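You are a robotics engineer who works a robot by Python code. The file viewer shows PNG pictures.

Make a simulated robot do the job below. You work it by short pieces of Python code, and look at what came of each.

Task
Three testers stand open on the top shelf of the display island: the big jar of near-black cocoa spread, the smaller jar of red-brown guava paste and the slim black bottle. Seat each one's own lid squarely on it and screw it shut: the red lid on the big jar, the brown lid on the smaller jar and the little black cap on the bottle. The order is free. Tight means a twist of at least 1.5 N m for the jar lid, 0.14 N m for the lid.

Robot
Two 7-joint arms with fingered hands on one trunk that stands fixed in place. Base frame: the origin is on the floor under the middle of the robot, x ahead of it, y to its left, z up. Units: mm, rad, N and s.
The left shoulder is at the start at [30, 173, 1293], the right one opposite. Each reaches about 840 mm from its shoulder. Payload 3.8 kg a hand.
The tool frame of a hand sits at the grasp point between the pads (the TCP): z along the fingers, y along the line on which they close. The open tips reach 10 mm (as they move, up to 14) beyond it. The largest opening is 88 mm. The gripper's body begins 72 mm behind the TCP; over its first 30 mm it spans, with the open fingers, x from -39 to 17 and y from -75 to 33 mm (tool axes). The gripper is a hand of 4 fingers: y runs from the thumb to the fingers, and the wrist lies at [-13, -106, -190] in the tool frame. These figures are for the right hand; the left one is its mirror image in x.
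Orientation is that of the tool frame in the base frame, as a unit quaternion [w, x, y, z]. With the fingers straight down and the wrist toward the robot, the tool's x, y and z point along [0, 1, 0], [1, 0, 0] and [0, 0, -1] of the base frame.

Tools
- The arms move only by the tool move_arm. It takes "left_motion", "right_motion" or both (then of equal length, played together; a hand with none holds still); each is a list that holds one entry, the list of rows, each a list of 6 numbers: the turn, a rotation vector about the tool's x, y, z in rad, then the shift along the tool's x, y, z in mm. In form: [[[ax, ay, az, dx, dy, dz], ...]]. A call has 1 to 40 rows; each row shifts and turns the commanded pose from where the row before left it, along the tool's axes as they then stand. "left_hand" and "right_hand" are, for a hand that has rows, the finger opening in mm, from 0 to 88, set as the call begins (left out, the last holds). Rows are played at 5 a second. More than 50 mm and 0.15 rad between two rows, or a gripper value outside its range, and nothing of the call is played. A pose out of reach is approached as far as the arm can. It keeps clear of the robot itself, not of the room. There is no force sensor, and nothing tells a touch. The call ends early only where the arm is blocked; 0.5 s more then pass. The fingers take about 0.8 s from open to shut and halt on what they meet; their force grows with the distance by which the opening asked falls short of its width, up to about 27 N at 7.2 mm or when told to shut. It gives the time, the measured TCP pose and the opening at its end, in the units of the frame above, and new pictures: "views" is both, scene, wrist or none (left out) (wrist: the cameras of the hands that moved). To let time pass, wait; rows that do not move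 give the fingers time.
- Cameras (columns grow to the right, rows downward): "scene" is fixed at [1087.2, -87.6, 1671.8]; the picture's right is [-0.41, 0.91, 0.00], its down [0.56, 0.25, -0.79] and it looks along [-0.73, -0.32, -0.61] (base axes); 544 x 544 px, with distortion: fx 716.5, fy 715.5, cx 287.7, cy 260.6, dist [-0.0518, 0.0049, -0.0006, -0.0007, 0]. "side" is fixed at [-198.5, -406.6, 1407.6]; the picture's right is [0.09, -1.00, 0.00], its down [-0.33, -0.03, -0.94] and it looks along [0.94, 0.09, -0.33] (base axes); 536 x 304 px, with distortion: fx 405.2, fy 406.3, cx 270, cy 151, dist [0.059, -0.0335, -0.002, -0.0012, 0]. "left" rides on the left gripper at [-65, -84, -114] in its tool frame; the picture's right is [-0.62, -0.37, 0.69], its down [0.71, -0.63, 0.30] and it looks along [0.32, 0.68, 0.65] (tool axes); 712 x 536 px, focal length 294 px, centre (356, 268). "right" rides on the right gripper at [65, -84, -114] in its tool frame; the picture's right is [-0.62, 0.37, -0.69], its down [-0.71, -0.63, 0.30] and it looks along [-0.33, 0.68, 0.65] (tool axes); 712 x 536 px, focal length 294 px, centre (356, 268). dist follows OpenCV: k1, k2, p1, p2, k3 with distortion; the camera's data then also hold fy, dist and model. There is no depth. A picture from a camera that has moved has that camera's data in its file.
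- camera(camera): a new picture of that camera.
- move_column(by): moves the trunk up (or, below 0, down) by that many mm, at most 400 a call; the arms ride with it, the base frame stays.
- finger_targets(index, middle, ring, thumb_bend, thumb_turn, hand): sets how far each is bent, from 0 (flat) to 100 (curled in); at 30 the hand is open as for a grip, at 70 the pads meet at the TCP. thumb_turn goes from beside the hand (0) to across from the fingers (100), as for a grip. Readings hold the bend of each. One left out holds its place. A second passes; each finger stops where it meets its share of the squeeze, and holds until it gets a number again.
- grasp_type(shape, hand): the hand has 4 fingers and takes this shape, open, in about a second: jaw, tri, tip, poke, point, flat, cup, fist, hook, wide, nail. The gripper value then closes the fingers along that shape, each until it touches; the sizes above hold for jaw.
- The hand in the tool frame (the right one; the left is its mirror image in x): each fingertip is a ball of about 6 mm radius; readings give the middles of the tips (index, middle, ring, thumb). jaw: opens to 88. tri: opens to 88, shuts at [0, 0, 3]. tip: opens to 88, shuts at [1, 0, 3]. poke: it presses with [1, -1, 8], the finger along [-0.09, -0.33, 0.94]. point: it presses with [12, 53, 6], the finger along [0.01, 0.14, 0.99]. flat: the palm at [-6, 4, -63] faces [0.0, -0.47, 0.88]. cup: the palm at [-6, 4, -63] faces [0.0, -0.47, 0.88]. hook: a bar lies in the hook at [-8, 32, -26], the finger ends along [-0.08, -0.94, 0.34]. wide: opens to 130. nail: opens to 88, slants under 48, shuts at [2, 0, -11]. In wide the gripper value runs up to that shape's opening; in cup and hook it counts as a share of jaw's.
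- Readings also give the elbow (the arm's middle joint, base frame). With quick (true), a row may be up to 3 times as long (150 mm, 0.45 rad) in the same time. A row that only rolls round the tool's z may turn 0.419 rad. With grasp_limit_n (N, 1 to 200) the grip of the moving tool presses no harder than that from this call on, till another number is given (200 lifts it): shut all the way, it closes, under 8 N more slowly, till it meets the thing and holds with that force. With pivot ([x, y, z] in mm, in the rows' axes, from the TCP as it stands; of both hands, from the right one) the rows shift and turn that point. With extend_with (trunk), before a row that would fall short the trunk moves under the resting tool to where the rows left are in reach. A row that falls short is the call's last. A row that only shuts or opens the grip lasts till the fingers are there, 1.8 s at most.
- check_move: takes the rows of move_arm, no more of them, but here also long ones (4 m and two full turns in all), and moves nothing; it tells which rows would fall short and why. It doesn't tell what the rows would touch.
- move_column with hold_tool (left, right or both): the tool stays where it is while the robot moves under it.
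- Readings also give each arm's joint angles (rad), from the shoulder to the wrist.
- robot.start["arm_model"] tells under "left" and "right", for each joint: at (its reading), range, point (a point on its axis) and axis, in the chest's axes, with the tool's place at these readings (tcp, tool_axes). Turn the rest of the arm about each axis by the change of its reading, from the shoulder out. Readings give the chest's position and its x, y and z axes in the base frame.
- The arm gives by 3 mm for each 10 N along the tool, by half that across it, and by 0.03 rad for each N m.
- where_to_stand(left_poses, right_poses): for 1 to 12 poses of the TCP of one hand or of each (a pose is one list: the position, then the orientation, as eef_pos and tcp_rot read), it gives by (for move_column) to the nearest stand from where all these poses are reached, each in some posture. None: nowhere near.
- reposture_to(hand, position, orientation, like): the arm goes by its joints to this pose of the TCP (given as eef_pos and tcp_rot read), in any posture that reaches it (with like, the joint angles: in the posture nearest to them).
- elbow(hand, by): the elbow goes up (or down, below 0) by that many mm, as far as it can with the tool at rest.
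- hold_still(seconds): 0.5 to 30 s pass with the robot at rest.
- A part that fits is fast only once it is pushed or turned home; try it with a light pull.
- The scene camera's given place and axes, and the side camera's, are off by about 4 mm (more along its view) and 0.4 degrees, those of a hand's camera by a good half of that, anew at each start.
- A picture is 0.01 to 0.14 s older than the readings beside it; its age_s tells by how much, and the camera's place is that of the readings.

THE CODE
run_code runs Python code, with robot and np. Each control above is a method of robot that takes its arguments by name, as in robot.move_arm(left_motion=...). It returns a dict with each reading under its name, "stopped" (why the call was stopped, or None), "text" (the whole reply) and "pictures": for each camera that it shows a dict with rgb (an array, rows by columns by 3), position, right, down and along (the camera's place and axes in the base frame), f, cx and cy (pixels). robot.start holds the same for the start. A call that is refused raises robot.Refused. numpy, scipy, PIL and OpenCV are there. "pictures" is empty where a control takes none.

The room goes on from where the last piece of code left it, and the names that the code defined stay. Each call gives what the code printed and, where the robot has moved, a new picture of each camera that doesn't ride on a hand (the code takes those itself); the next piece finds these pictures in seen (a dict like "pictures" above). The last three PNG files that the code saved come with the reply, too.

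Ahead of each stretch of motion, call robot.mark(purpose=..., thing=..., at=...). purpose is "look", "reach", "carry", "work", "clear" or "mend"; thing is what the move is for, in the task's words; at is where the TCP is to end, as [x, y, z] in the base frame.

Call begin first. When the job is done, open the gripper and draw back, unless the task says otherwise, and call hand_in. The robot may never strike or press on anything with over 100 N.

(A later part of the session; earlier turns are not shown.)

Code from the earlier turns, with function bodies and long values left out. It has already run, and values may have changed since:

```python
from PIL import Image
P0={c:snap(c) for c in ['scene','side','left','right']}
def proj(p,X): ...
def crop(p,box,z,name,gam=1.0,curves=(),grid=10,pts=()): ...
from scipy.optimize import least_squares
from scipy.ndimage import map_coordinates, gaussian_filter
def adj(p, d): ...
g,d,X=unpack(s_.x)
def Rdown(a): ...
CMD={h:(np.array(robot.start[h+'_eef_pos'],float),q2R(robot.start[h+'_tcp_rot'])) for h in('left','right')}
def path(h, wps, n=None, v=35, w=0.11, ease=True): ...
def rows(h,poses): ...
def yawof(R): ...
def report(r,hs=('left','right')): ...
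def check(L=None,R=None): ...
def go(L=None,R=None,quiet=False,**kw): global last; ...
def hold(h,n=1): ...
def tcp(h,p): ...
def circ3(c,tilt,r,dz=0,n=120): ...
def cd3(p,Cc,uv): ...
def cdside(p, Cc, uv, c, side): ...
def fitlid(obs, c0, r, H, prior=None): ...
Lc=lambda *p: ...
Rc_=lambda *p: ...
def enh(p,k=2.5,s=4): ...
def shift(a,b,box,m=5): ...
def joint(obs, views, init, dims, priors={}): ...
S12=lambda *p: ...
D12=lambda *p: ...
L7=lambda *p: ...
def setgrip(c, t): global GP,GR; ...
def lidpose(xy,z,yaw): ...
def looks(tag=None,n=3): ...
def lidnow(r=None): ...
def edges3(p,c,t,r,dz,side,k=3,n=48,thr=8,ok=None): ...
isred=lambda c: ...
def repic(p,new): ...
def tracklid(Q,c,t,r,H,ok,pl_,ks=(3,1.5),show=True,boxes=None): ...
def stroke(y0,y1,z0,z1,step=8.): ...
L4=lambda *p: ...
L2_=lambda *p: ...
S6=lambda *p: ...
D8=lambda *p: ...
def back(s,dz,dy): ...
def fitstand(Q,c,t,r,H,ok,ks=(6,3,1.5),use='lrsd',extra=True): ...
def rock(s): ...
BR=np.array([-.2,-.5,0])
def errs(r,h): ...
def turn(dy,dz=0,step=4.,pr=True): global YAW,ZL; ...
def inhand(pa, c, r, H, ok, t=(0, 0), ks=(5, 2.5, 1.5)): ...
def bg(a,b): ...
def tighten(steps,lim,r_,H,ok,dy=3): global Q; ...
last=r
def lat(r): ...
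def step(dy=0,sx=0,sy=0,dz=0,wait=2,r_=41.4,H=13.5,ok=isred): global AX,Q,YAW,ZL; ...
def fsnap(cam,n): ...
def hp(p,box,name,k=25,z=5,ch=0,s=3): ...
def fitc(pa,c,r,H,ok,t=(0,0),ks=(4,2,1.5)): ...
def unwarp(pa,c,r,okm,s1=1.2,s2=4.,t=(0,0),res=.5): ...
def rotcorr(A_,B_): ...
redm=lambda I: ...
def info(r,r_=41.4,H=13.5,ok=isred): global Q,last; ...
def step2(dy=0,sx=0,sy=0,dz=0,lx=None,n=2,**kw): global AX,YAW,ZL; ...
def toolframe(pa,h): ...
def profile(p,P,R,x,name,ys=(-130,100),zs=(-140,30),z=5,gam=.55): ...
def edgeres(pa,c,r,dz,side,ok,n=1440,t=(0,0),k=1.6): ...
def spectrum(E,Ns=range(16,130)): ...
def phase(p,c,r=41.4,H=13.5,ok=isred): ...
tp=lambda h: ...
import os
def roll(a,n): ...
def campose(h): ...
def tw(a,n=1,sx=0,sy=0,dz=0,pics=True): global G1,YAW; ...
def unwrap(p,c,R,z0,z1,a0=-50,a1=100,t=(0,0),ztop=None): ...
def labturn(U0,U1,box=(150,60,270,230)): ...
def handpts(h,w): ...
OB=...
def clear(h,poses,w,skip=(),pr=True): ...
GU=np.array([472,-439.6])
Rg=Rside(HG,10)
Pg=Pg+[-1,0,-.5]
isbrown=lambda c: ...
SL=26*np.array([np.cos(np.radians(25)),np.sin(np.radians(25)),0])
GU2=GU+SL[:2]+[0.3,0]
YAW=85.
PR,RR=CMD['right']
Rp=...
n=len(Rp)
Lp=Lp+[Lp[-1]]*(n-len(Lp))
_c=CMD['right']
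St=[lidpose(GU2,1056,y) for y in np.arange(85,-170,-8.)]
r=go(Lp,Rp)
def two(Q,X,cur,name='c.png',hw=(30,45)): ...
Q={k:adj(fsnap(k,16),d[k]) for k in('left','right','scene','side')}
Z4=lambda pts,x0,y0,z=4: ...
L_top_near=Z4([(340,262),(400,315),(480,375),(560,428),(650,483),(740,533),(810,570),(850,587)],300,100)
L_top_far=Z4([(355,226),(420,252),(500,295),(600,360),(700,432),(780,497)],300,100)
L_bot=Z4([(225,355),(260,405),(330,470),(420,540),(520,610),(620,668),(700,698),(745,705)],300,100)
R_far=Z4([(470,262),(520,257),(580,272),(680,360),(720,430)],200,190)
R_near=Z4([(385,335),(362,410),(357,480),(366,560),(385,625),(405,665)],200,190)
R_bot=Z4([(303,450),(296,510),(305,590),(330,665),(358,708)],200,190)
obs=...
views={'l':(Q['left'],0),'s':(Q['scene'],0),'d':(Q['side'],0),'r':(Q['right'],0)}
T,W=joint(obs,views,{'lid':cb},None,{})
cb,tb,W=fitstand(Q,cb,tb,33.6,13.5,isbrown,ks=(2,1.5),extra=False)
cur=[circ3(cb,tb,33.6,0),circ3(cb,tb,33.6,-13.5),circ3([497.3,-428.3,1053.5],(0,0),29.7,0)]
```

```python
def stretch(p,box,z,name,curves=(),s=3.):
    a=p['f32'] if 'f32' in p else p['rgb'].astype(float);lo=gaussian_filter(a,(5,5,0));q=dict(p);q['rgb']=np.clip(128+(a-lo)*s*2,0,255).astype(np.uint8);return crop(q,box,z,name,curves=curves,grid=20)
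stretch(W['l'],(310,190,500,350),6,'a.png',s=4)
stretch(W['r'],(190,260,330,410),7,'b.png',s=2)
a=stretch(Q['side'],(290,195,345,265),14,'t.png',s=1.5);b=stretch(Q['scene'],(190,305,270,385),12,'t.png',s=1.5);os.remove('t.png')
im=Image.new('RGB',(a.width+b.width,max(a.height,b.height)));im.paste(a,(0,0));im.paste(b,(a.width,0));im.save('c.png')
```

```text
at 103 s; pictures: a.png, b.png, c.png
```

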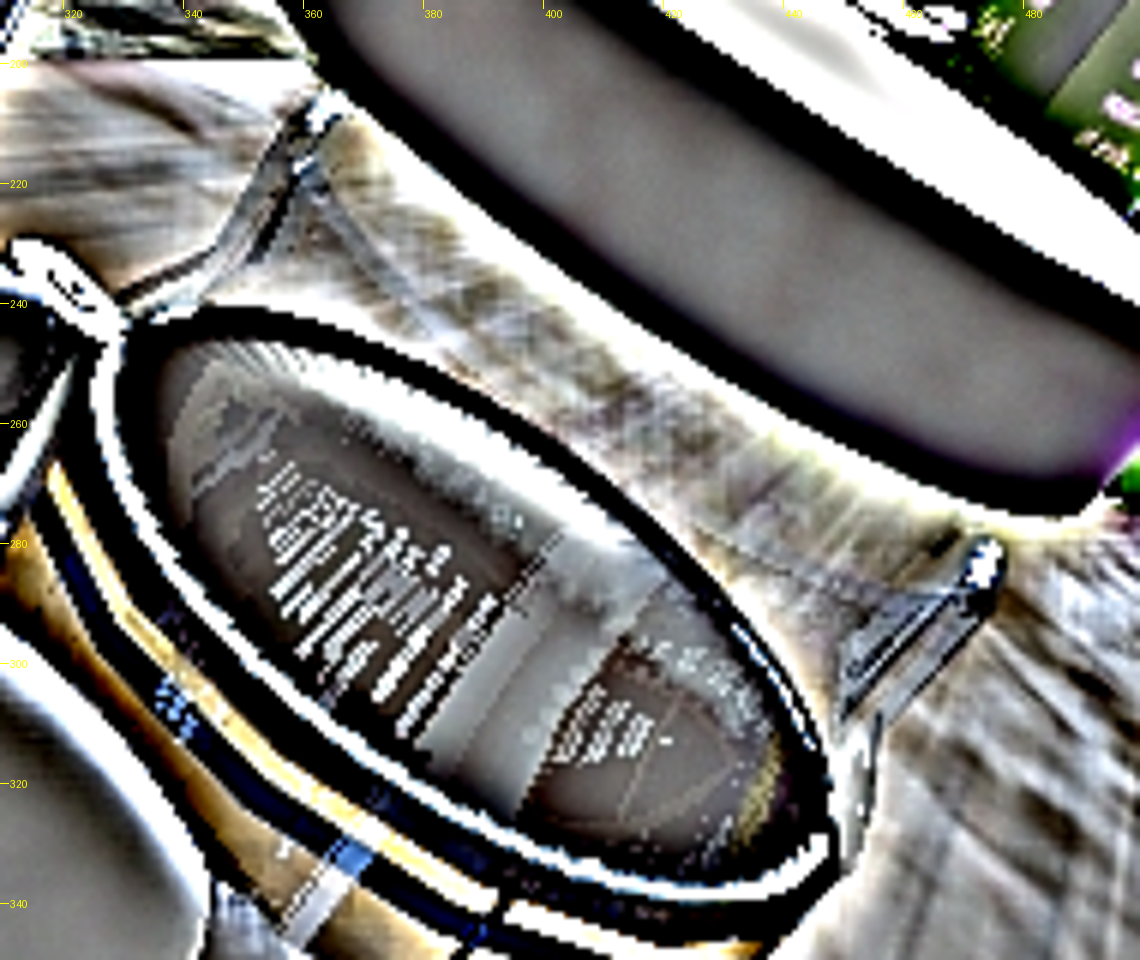

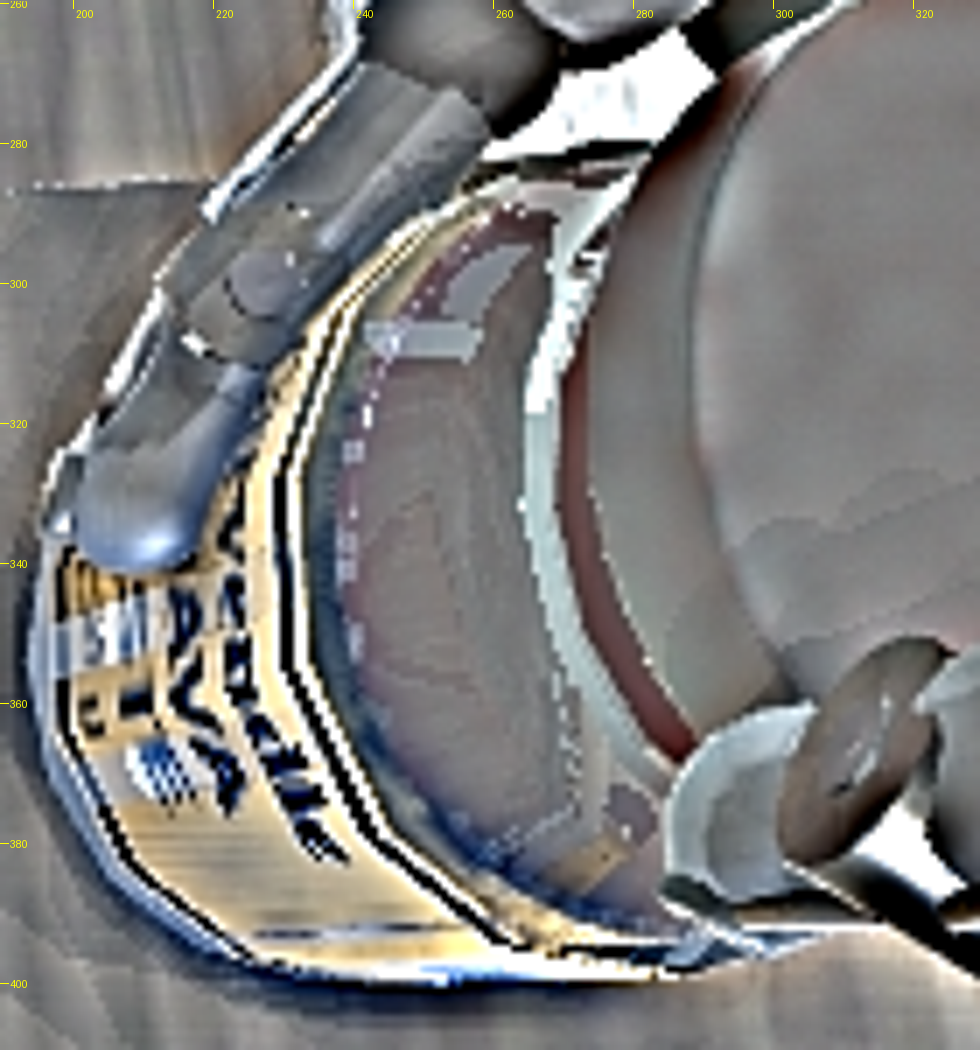

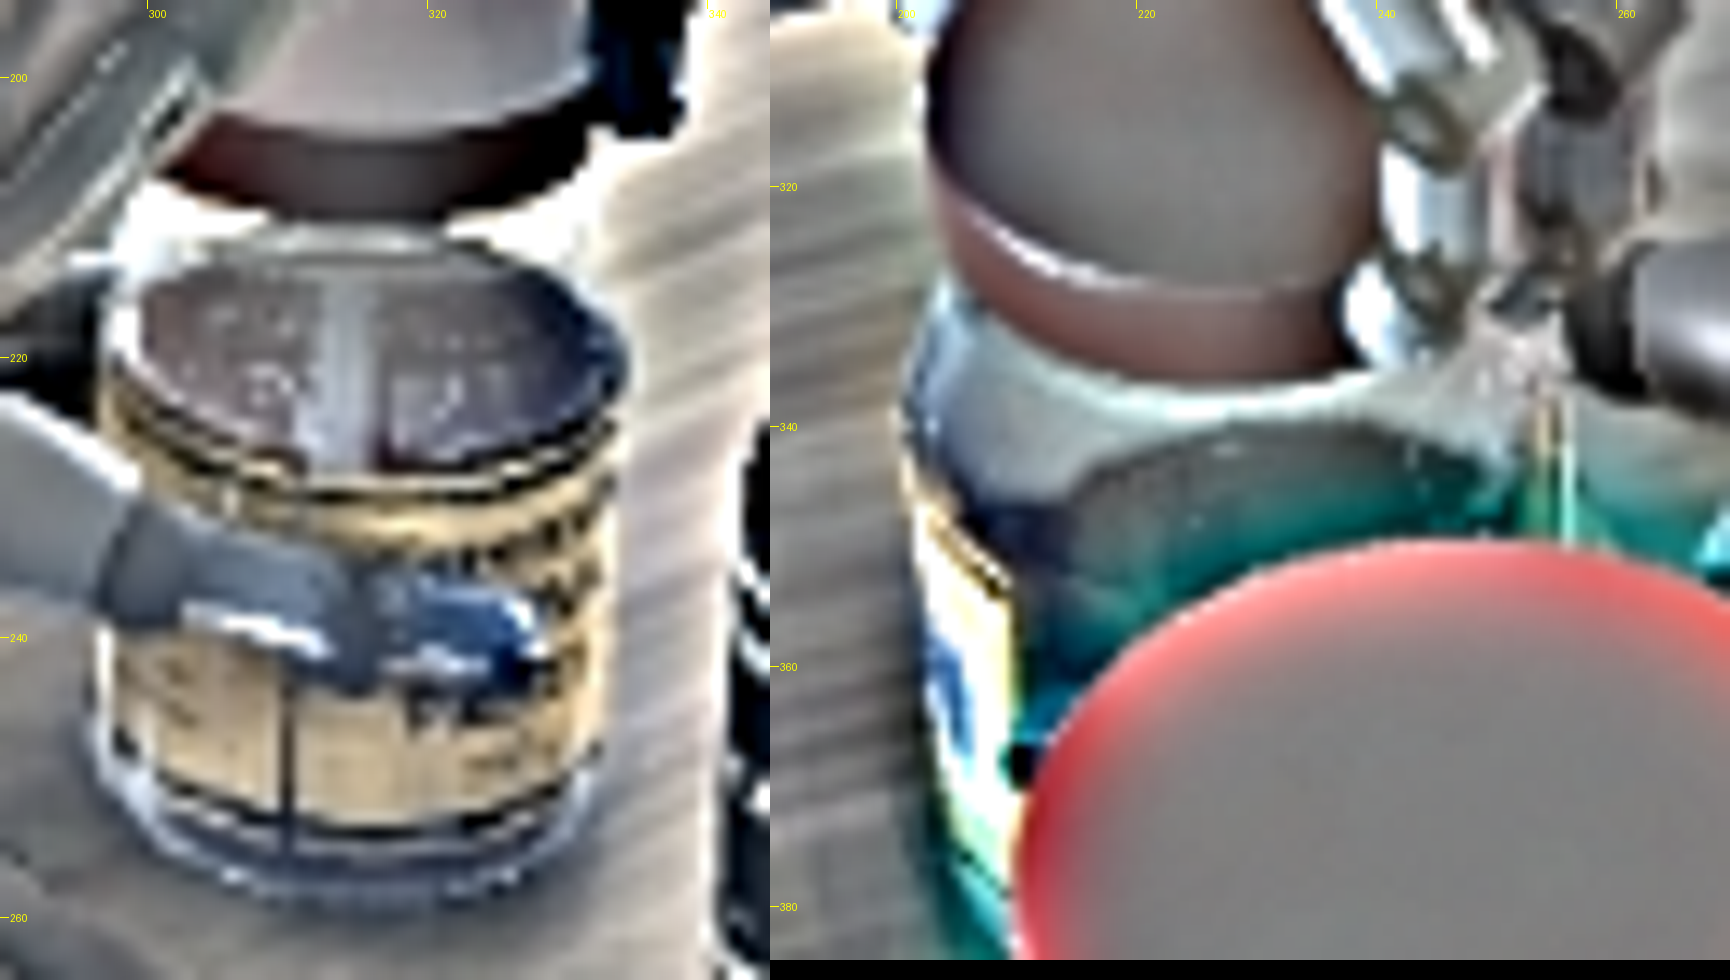

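```python
Lr=Z4([(308,150),(312,172),(345,235),(385,287),(430,335),(720,550),(800,590),(985,560),(328,112)],310,190,6)
Rr=Z4([(590,255),(560,315),(543,390),(540,470),(550,560),(575,650),(615,730),(660,785)],190,260,7)
Sr=Z4([(960-770,330),(1050-770,378),(1200-770,402),(1300-770,398)],190,305,12)
Dr=Z4([(300,240),(370,240),(440,240)],290,195,14)
Lp_=Z4([(103,400),(115,470),(160,555),(230,640),(330,725),(450,805),(580,865),(690,890),(770,880),(815,850),(770,680),(737,628)],310,190,6)
Rp_=Z4([(465,222),(425,280),(392,345),(368,412),(352,450),(346,560),(356,640)],190,260,7)
def fj(x,free=True):
    c_=np.r_[x[:3]];t_=x[3:5]/100
    r=[cdside(W['l'],circ3(c_,t_,29.7,0),Lr,None,None)/1.,cdside(W['r'],circ3(c_,t_,29.7,0),Rr,None,'near')/.7,cdside(Q['scene'],circ3(c_,t_,29.7,0),Sr,None,'near')/.7,cdside(Q['side'],circ3(c_,t_,29.7,0),Dr,None,'near')/.5,
       cdside(W['l'],circ3(c_,t_,x[6],x[5]),Lp_,None,None)/.7,cdside(W['r'],circ3(c_,t_,x[6],x[5]),Rp_,None,'near')/1.,[(x[2]-1053.5)/1.],t_/.01]
    return np.concatenate(r)
s=least_squares(fj,[497.3,-428.3,1053.5,0,0,-25,32],loss='soft_l1');print(s.x.round(2),np.degrees(s.x[3:5]/100),s.fun.round(1))
J=s.jac;print(np.sqrt(np.diag(np.linalg.inv(J.T@J))).round(2))
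cj=s.x[:3];tj=s.x[3:5]/100
for k,(dx) in {'side':(296,222,335,256),'scene':(199,335,212,365)}.items(): print(k,shift(P0[k],Q[k],dx,m=14))
print(proj(Q['side'],np.r_[GU,1000])-proj(Q['side'],np.r_[cj[:2],1000]),proj(Q['scene'],np.r_[GU,1000])-proj(Q['scene'],np.r_[cj[:2],1000]))
```

```text
[ 497.79 -429.02 1053.82    0.21    1.01  -23.68   32.65] [0.118 0.579] [ 2.2  1.5  0.4 -0.4 -1.  -2.8 -3.1  0.3  1.3 -0.3 -0.5  0.2  1.   1.2  0.7  0.1  0.  -2.9 -0.4  1.1  0.5  4.7  6.   5.7  0.2  0.1 -0.3 -0.5  0.3  0.4  0.4
  0.2  0.  -1.8  1.1  0.4 -2.  -0.4  0.6  0.9 -0.1  0.1 -0.3  0.3  0.2  1. ]
[0.25 0.2  0.22 0.53 0.88 0.3  0.23]
side (array([-13.75 ,   7.875]), 0.13)
scene (array([-2.375, 14.   ]), 0.95)
[[5.827 7.375]] [[  1.803 -14.554]]
at 103 s; pictures: none, as the robot has not moved
```

```python
PR,RR=CMD['right'];Pn=PR+[-.9,-3.2,-8.0]
GP=np.array([-1.,1.3,-3.]);AX=(Pn+RR@GP)[:2];ZL=(Pn+RR@GP)[2];print(AX,ZL)
robot.mark(purpose='carry',thing='brown lid',at=[float(x) for x in Pn-[0,0,11]])
r=go(R=[(PR+[-.7,-2.4,-4],RR),(Pn,RR)])
Qh=Q;Wh=W
Q={k:adj(fsnap(k,12),d[k]) for k in('left','right','scene','side')}
cb2,tb2,W=fitstand(Q,cb+[-.9,-3.2,-8],tb,33.6,13.5,isbrown,ks=(3,2,1.5),extra=False)
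print('jar in left picture',shift(Qh['left'],Q['left'],(320,240,450,345)),'side',shift(Qh['side'],Q['side'],(296,222,335,256)))
# the lid in the same left view as the jar fit
Wl=dict(Wh['l']);Wl['rgb']=Q['left']['rgb']
cur=[circ3(cb2,tb2,33.6,0),circ3(cb2,tb2,33.6,-13.5),circ3(cj,tj,31,0)]
crop(Wl,(300,140,540,380),5,'a.png',gam=.7,grid=20,curves=cur)
crop(W['r'],(190,230,410,420),5,'b.png',gam=.7,grid=20,curves=cur)
two(Q,np.r_[GU2,1055],cur)
```

```text
[ 495.931 -430.576] 1068.2
t 104.0 stopped None
right [ 494.9 -431.9 1065.6] err [ 0.1 -0.1  0.4] [ 0.     0.004 -0.005] yaw 84.7 w 72.8 tips [[5.3, 38.1, 5.2], [-8.9, 38.9, 3.7], [-24.0, 35.7, 0.2], [-0.5, -36.7, 4.4]]
lid [ 497.5 -428.5 1068.6] tilt [-0.3  0.2]
view offsets [ 0.7  1.3  1.9 -0.4  0.   0.2  0.9 -0.   2.   0.1  0.1  0. ] res 2.0 0.47
jar in left picture (array([0., 0.]), 0.78) side (array([0., 0.]), 0.98)
at 104 s; pictures: scene, side, a.png, b.png, c.png
```

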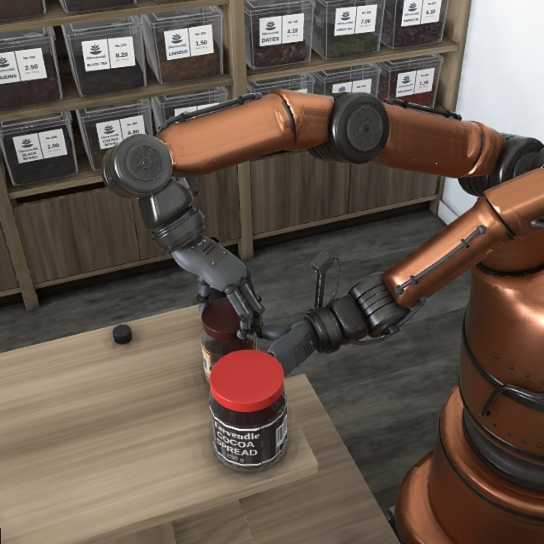

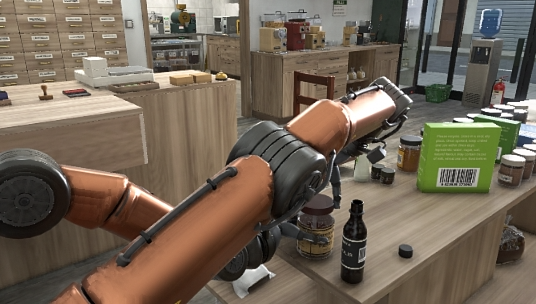

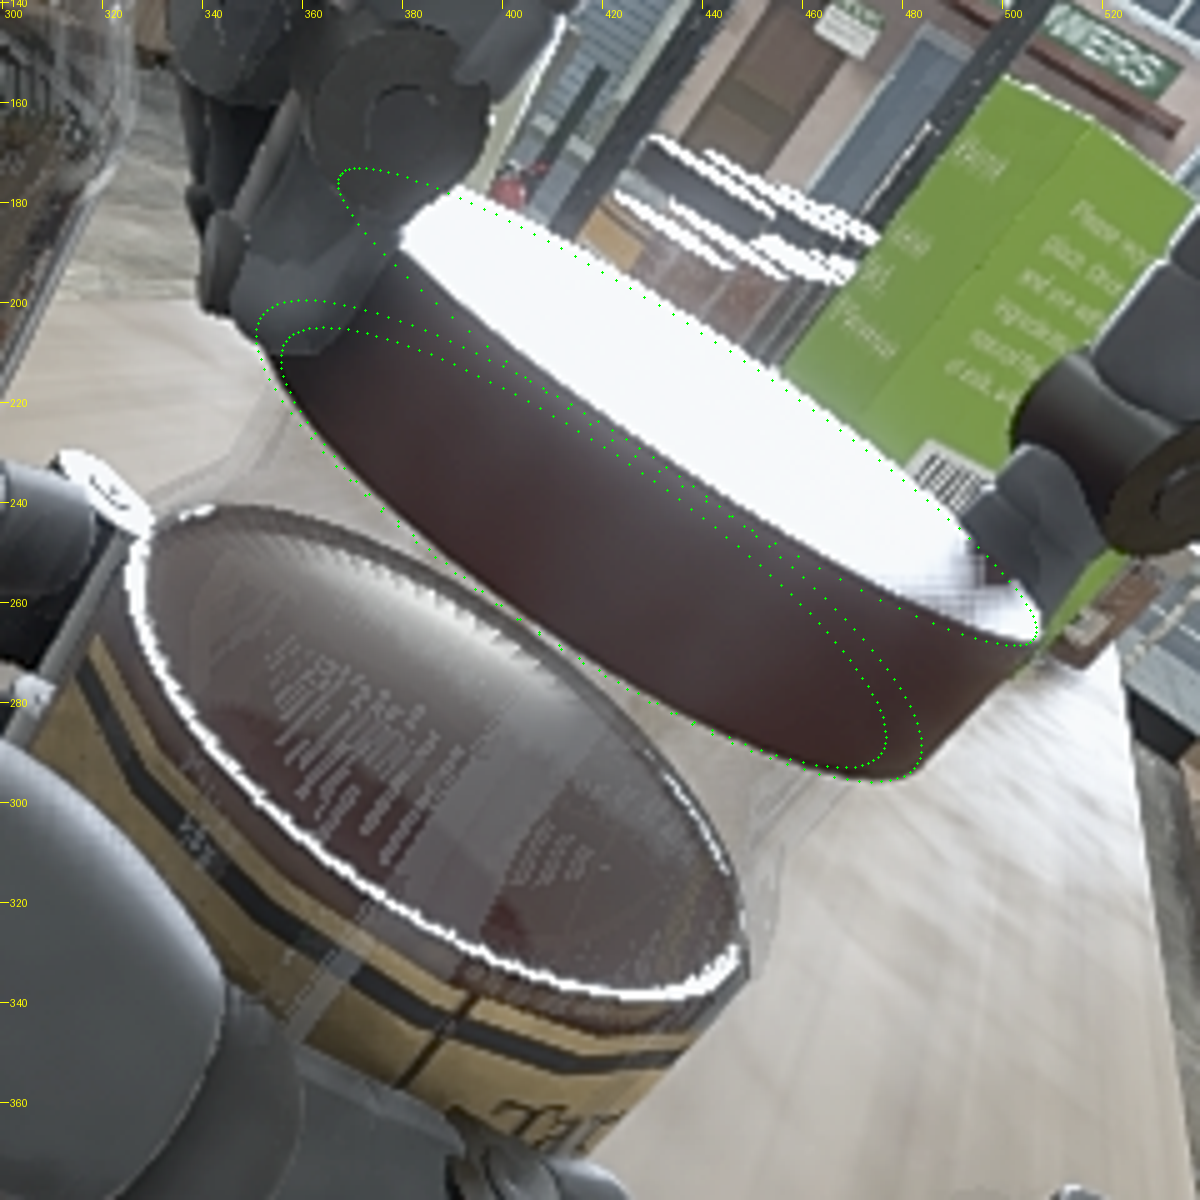

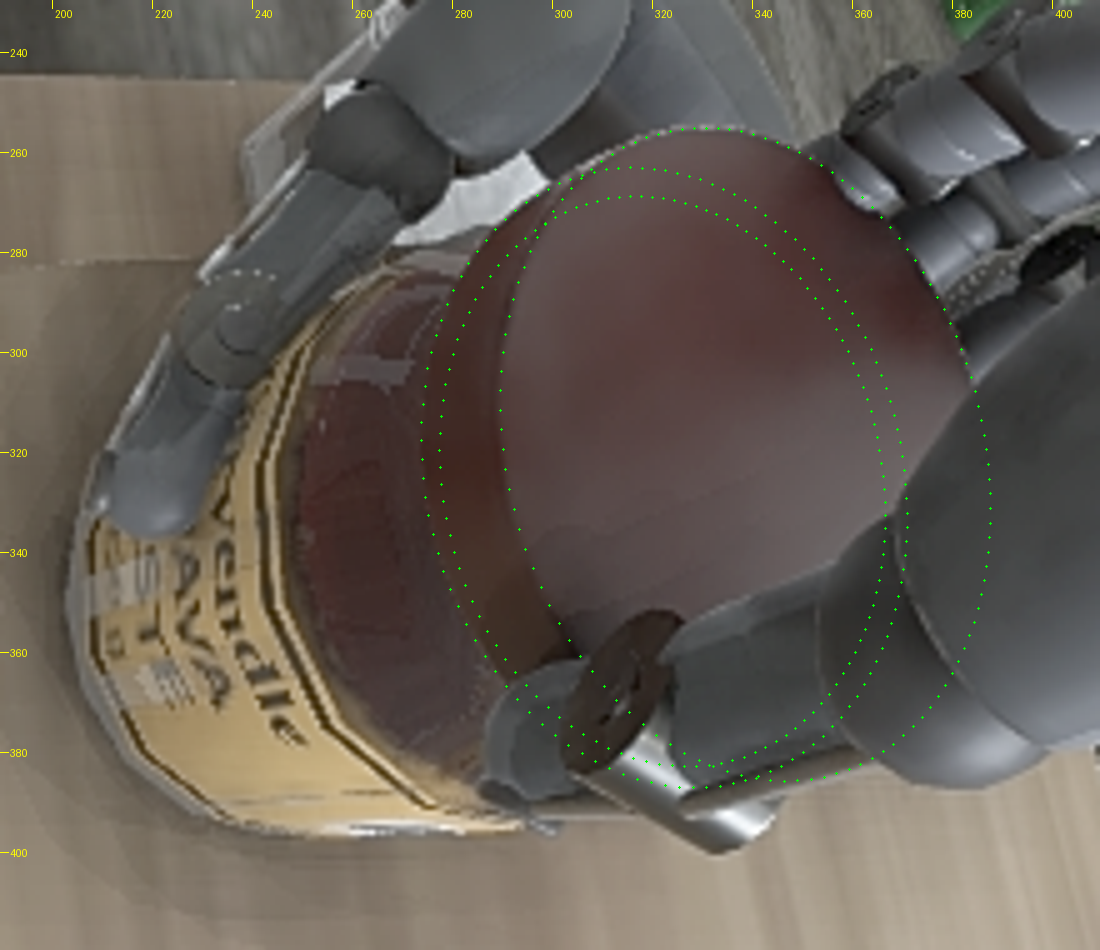

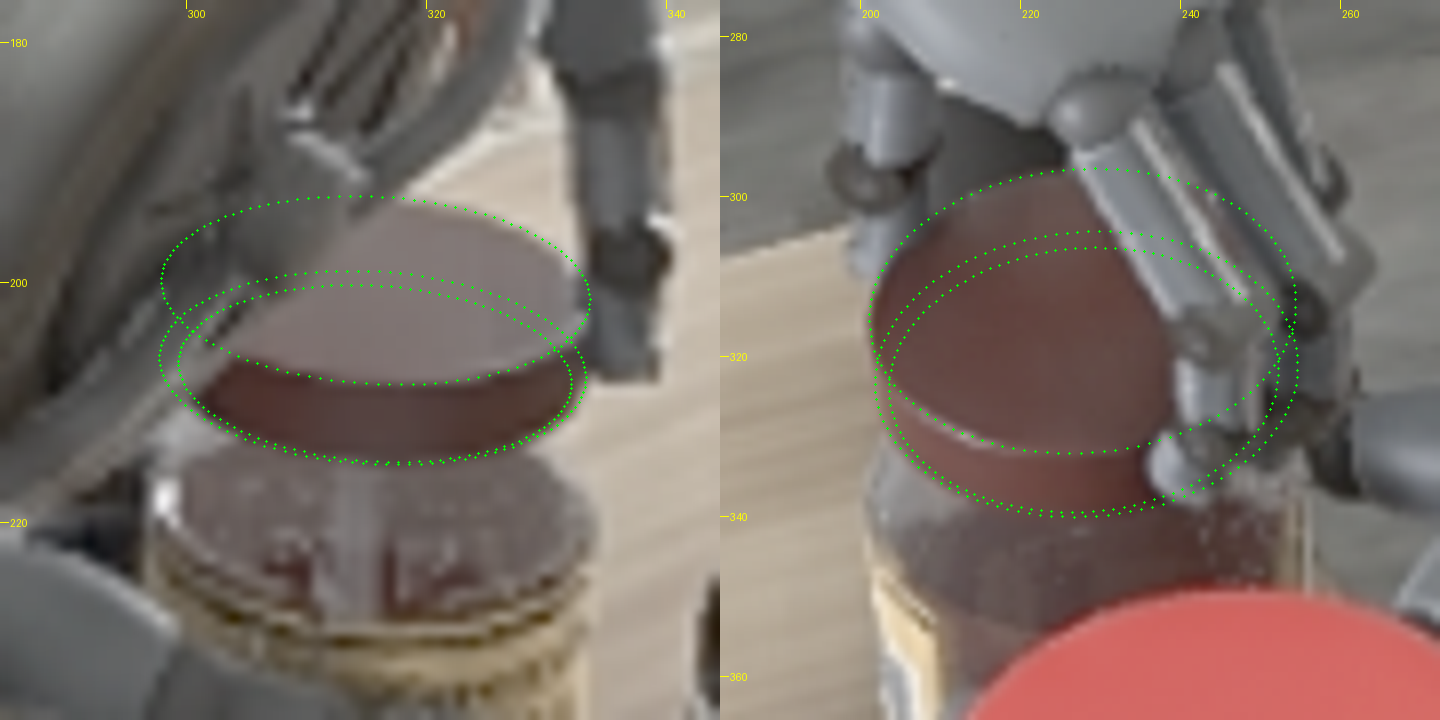

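```python
AX=AX+[.2,-.4];ZL=1055.0
Rp=[lidpose(AX,z,YAW) for z in(1065,1061,1057.5,ZL)]
robot.mark(purpose='carry',thing='brown lid',at=[float(x) for x in Rp[-1][0]])
r=go(R=Rp);report(r,['left']);print(campose('left'),campose('right'))
Q={k:adj(fsnap(k,12),d[k]) for k in('left','right','scene','side')}
cb3,tb3,W=fitstand(Q,np.r_[cb2[:2],1057.5],tb2,33.6,13.5,isbrown,ks=(4,2,1.5),extra=False)
print('jar in left picture',shift(Qh['left'],Q['left'],(320,290,420,350)),'side',shift(Qh['side'],Q['side'],(296,226,335,256)))
Wl=dict(Wh['l']);Wl['rgb']=Q['left']['rgb']
cur=[circ3(cb3,tb3,33.6,0),circ3(cb3,tb3,33.6,-13.5)]
crop(Wl,(300,140,540,380),5,'a.png',gam=.7,grid=20,curves=cur)
crop(W['r'],(190,230,410,420),5,'b.png',gam=.7,grid=20,curves=cur)
```

```text
t 105.1 stopped None
right [ 493.7 -432.2 1053.9] err [-1.3 -0.   1.9] [-0.002  0.002 -0.005] yaw 84.7 w 72.9 tips [[5.3, 38.1, 5.2], [-8.9, 38.9, 3.7], [-24.0, 35.7, 0.2], [-1.3, -36.0, 3.1]]
t 105.1 stopped None
left [ 498.8 -435.7 1004. ] err [3.4 0.3 0.4] [ 0.001 -0.002 -0.001] yaw 12.0 w 71.5 tips [[-5.4, 36.8, 3.7], [9.8, 37.1, 4.4], [23.2, 37.1, 1.4], [0.2, -39.5, 4.2]]
(array([3.8, 1.8, 1.2]), array([-0.001, -0.001,  0.002])) (array([-0.6,  1.7,  1.7]), array([ 0.   ,  0.   , -0.005]))
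lid [ 497.9 -429.5 1057.6] tilt [-0.   0.3]
view offsets [ 1.1  1.4  2.1 -0.1  0.1  0.3  2.   0.3  0.5 -0.1  0.4 -0.1] res 2.3 0.53
jar in left picture (array([-0.125,  0.125]), 0.91) side (array([0.   , 0.125]), 0.96)
at 105 s; pictures: scene, side, a.png, b.png
```

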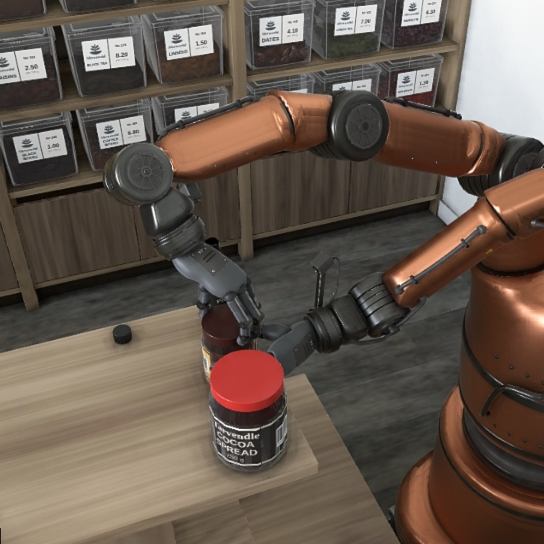

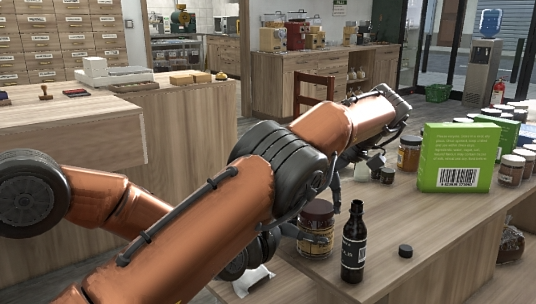

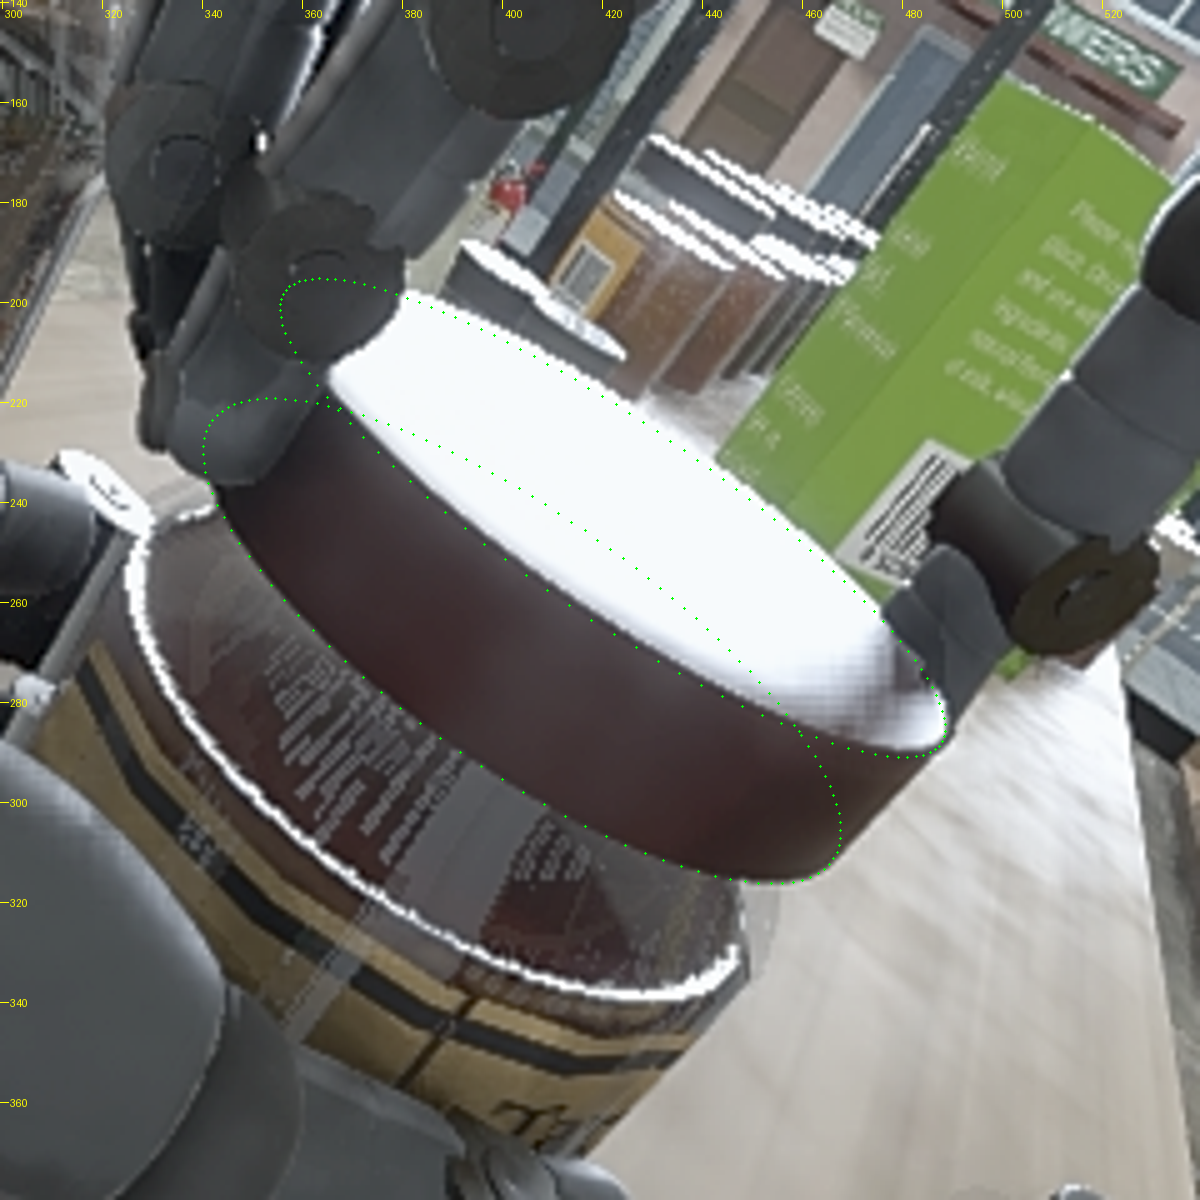

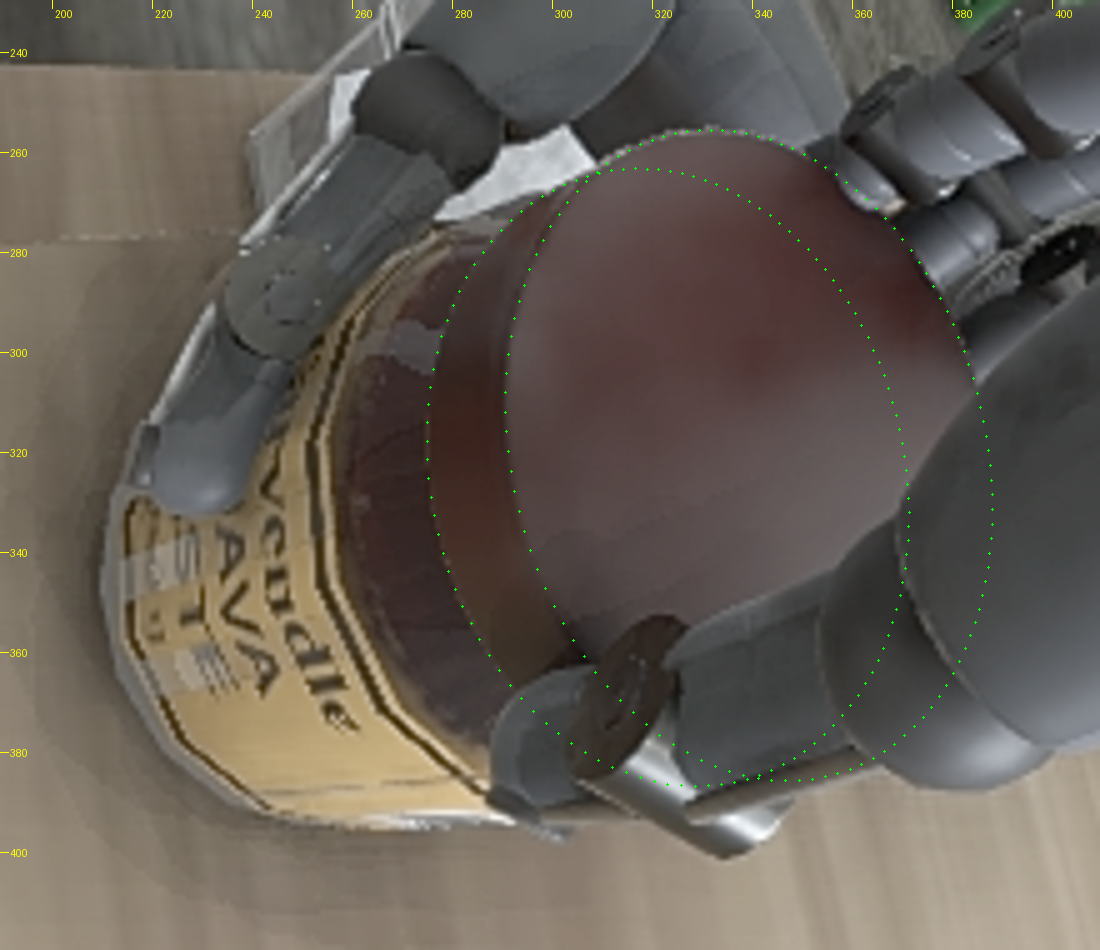

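```python
def seg(dy,dz=0.,step=7.6):
    global YAW,ZL
    n=max(1,int(np.ceil(abs(dy)/step)))
    r=go(R=[lidpose(AX,ZL+dz*(i+1)/n,YAW-dy*(i+1)/n) for i in range(n)],quiet=True);YAW-=dy;ZL+=dz
    (a,b),(a2,b2)=errs(r,'right'),errs(r,'left')
    print('t',r['time'],'yaw %.0f'%YAW,'R',a.round(1),b.round(3),'L',a2.round(1),b2.round(3),'\n    Rt',r['right_fingertips'])
    return r,b[2],b2[2]
def lidz(c,t,r,H,ok,ref):
    p=dict(ref);q=fsnap('left',4);p['rgb']=q['rgb'];p.pop('f32',None)
    E=edges3(p,c,t,r,-H,'near',4,ok=ok)
    s=least_squares(lambda x:cdside(p,circ3([c[0],c[1],x[0]],t,r,-H),E,None,'near'),[c[2]],loss='soft_l1',f_scale=.5);return round(float(s.x[0]),2),p
print('z0',lidz(cb3,tb3,33.6,13.5,isbrown,Wh['l'])[0])
robot.mark(purpose='work',thing='brown lid',at=[float(x) for x in lidpose(AX,ZL-2,-155)[0]])
LOG=[]
for i in range(8):
    r,tr,tl=seg(30,-.25)
    z,p=lidz(cb3-[0,0,.25*i],tb3,33.6,13.5,isbrown,Wh['l']);LOG.append(p)
    print('    lid z',z,'label',shift(Qh['left'],p,(320,300,420,355),m=8))
    if r['stopped'] or tr>.012 or tl<-.012 or np.abs(errs(r,'right')[0]).max()>6:break
crop(p,(300,140,540,380),4,'a.png',gam=.7,grid=20,curves=cur)
```

```text
z0 1057.61
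t 106.3 yaw 55 R [-1.1 -0.   2.5] [ 0.004 -0.001  0.003] L [3.9 0.4 0.4] [ 0.    -0.005  0.   ] 
    Rt [[5.3, 38.1, 5.2], [-8.9, 38.9, 3.7], [-24.0, 35.7, 0.2], [-1.3, -36.0, 3.1]]
    lid z 1056.97 label (array([0.125, 1.375]), 0.88)
t 107.7 yaw 25 R [-0.8 -0.5  2.3] [ 0.001 -0.003  0.001] L [3.3 0.2 0.4] [ 0.001 -0.006 -0.001] 
    Rt [[5.3, 38.1, 5.2], [-8.9, 38.9, 3.7], [-24.0, 35.7, 0.2], [0.3, -35.9, 4.7]]
    lid z 1056.73 label (array([0.  , 1.25]), 0.88)
t 108.9 yaw -5 R [0.6 1.4 2.8] [-0.002 -0.004  0.004] L [3.1 0.4 0.3] [-0.001 -0.006 -0.003] 
    Rt [[6.0, 38.2, 5.4], [-8.6, 39.0, 4.3], [-22.5, 34.6, 0.2], [-2.2, -35.9, 3.7]]
    lid z 1056.79 label (array([0.375, 0.625]), 0.84)
t 110.1 yaw -35 R [1.5 3.7 2.9] [-0.006 -0.005  0.026] L [ 2.  -1.1  1.5] [-0.    -0.003 -0.022] 
    Rt [[6.9, 36.3, 5.3], [-6.2, 39.2, 2.6], [-24.2, 36.9, 0.0], [-2.9, -35.3, 4.1]]
    lid z 1056.41 label (array([4.875, 4.   ]), 0.71)
at 110 s; pictures: scene, side, a.png
```

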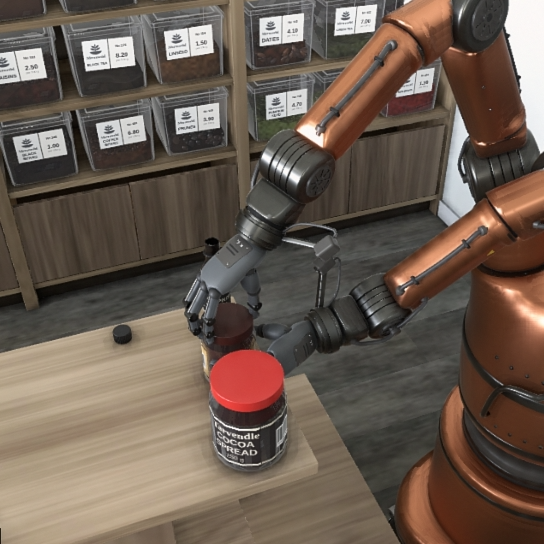

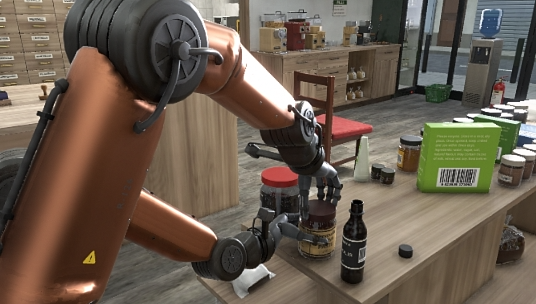

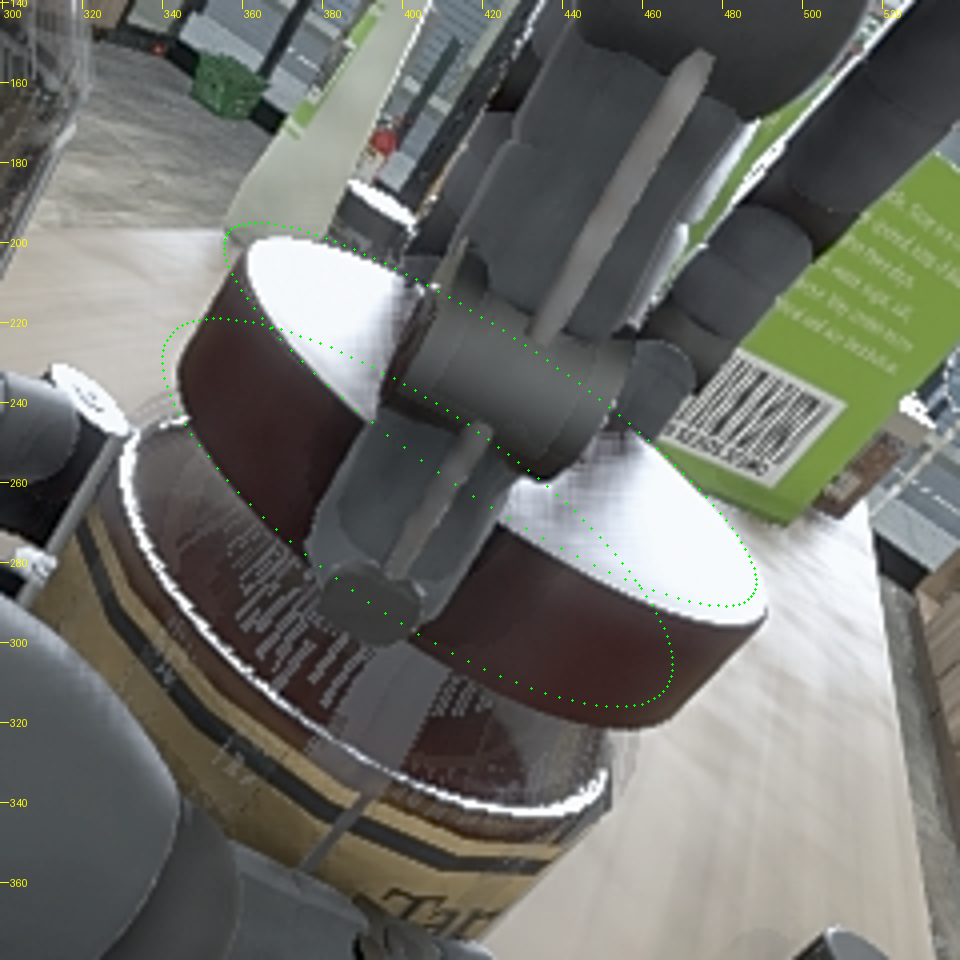

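```python
def st():
    global Q,cb4,tb4
    Q={k:adj(fsnap(k,8),d[k]) for k in('left','right','scene','side')}
    cb4,tb4,W=fitstand(Q,cb4,tb4,33.6,13.5,isbrown,ks=(4,2,1.5),extra=False)
    P,R=toolframe(W['r'],'right');print('lid in right',(R.T@(cb4-P)).round(1),'inhand',inhand(Q['right'],cb4,33.6,13.5,isbrown))
    P,R=toolframe(W['l'],'left');print('jar in left',(R.T@(np.r_[cb4[:2],1005]-P)).round(1),last['left_fingertips'],'label',shift(Qh['left'],Q['left'],(320,300,420,355),m=14))
    return W
cb4,tb4=cb3-[0,0,1],tb3
W=st()
crop(W['r'],(190,230,410,420),5,'b.png',gam=.7,grid=20,curves=[circ3(cb4,tb4,33.6,0),circ3(cb4,tb4,33.6,-13.5)])
```

```text
lid [ 495.5 -432.7 1056.4] tilt [0.6 0.2]
view offsets [ 0.5 -0.5  1.8  0.2  0.1  0.1  0.9 -0.6  1.   0.4  0.5  0. ] res 2.4 0.46
lid in right [-6.1  0.6 -2.4] inhand [-6.3  0.6 -2.3]
jar in left [-0.7 -1.8 -5.9] [[-3.9, 35.6, 4.5], [9.0, 34.2, 3.0], [23.6, 36.2, 0.8], [1.3, -38.3, 4.1]] label (array([4.875, 4.   ]), 0.71)
at 110 s; pictures: b.png
```

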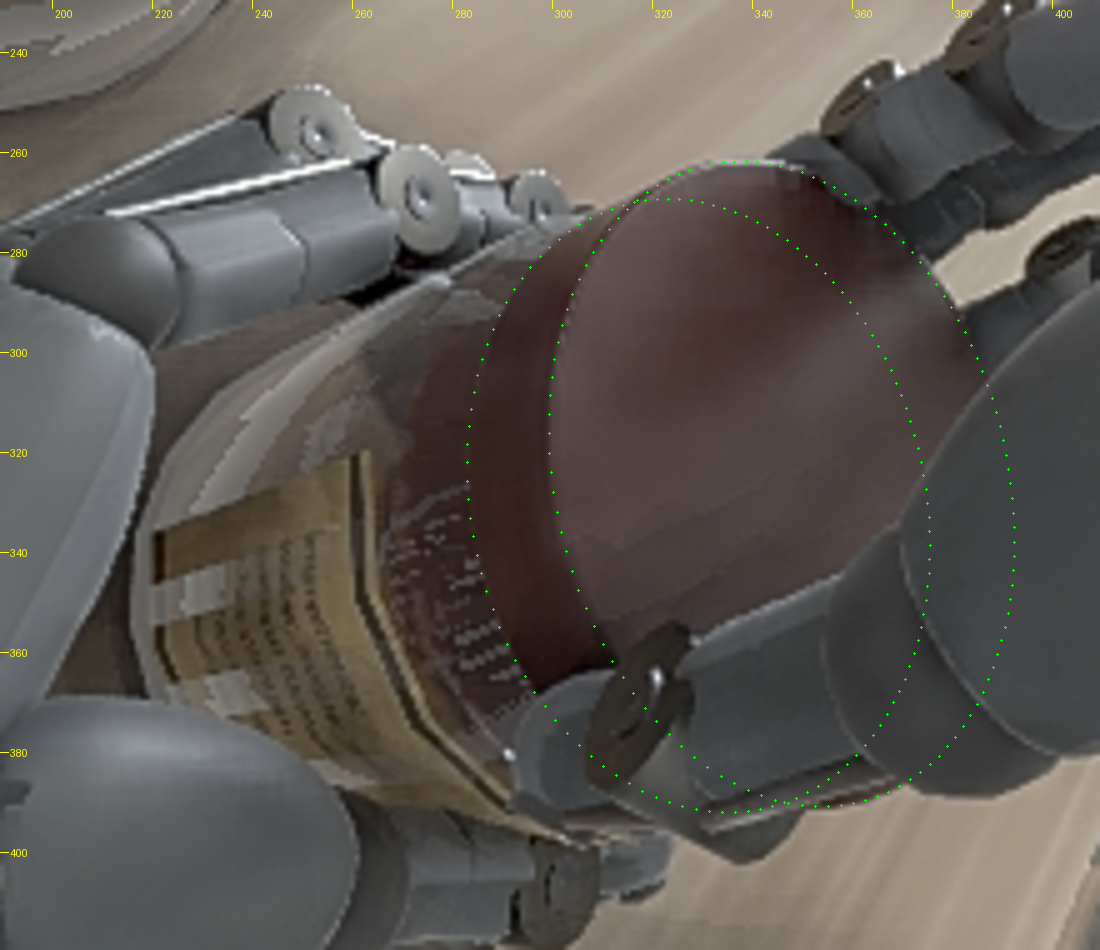

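```python
tw(.14,1,sx=-2,dz=-.5,pics=False);W=st()
```

```text
t 110.8 stopped None
right [ 496.  -428.4 1053.5] err [1.5 2.6 3. ] [-0.    -0.009  0.038] yaw -40.9 w 71.4 tips [[5.8, 35.6, 5.8], [-7.4, 39.2, 2.9], [-24.2, 36.9, 0.0], [-0.3, -34.9, 4.4]]
[42.0, 40.0, 43.0, 37.0, 99.0] left [array([ 0.798, -0.482,  1.089]), array([-0.004, -0.   , -0.026])] [[-4.8, 34.2, 5.2], [9.5, 33.4, 4.6], [24.6, 35.0, 0.9], [0.4, -38.8, 3.0]]
cam (array([2.5, 1.9, 3.5]), array([-0.001, -0.01 ,  0.037])) (array([0.4, 0.6, 1.1]), array([-0.003, -0.002, -0.025]))
lid [ 493.4 -435.6 1056.9] tilt [ 0.3 -0.6]
view offsets [ 0.9  0.6  2.7  0.   0.1  0.3  0.5 -0.   0.1  0.2  0.3  0.1] res 2.7 0.51
lid in right [-6.9  1.  -2.4] inhand [-7.   0.9 -2.5]
jar in left [-1.2 -3.9 -3.6] [[-4.8, 34.2, 5.2], [9.5, 33.4, 4.6], [24.6, 35.0, 0.9], [0.4, -38.8, 3.0]] label (array([11.75,  7.5 ]), 0.6)
at 111 s; pictures: scene, side
```

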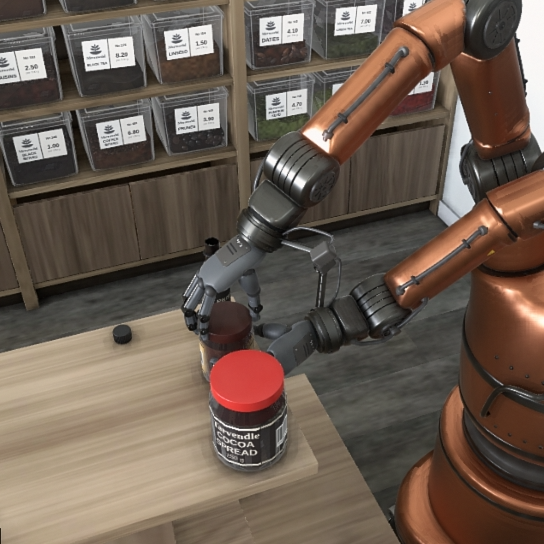

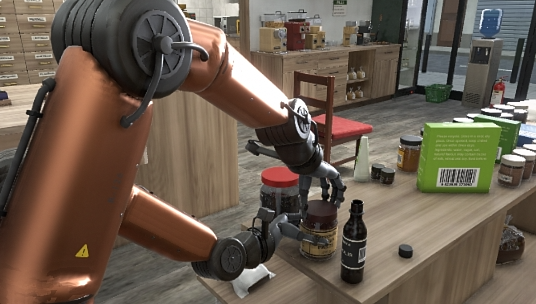

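```python
PR,RR=CMD['right'];y0=yawof(RR);print(y0)
GP=np.array([2.,.5,-3.4]);YAW=-58.
Rp=[(PR+[0,0,1.5],Rdown(y0+2)),(PR+[0,0,2],Rdown(y0+1))]+path('right',[lidpose([495,-433.5],1056.4,YAW)],n=2)
robot.mark(purpose='mend',thing='brown lid',at=[float(x) for x in Rp[-1][0]])
r=go(R=Rp,right_hand=84);report(r,['left'])
W=st()
```

```text
-43.021409131831525
t 112.1 stopped None
right [ 491.8 -432.1 1052.6] err [-1.2  2.  -0.4] [-0.001  0.002 -0.004] yaw -58.2 w 83.3 tips [[4.8, 47.2, 2.8], [-9.1, 48.0, 2.7], [-22.7, 48.3, -0.7], [0.9, -48.1, 1.8]]
t 112.1 stopped None
left [ 498.1 -435.9 1004.8] err [2.7 0.1 1.2] [ 0.002 -0.003  0.   ] yaw 12.0 w 69.6 tips [[-4.8, 34.2, 5.2], [9.5, 33.4, 4.6], [22.8, 35.0, 0.6], [-0.9, -39.4, 3.8]]
lid [ 497.4 -434.1 1057.1] tilt [-0.7  1.3]
view offsets [ 0.6  0.9  2.1  0.   0.1  0.2  1.3 -0.4  0.1  0.1  0.4 -0.1] res 3.9 0.49
lid in right [ 3.8  2.5 -4.7] inhand [ 4.1  2.9 -3.7]
jar in left [-1.7 -2.1 -3.8] [[-4.8, 34.2, 5.2], [9.5, 33.4, 4.6], [22.8, 35.0, 0.6], [-0.9, -39.4, 3.8]] label (array([10.875,  1.625]), 0.59)
at 112 s; pictures: scene, side
```

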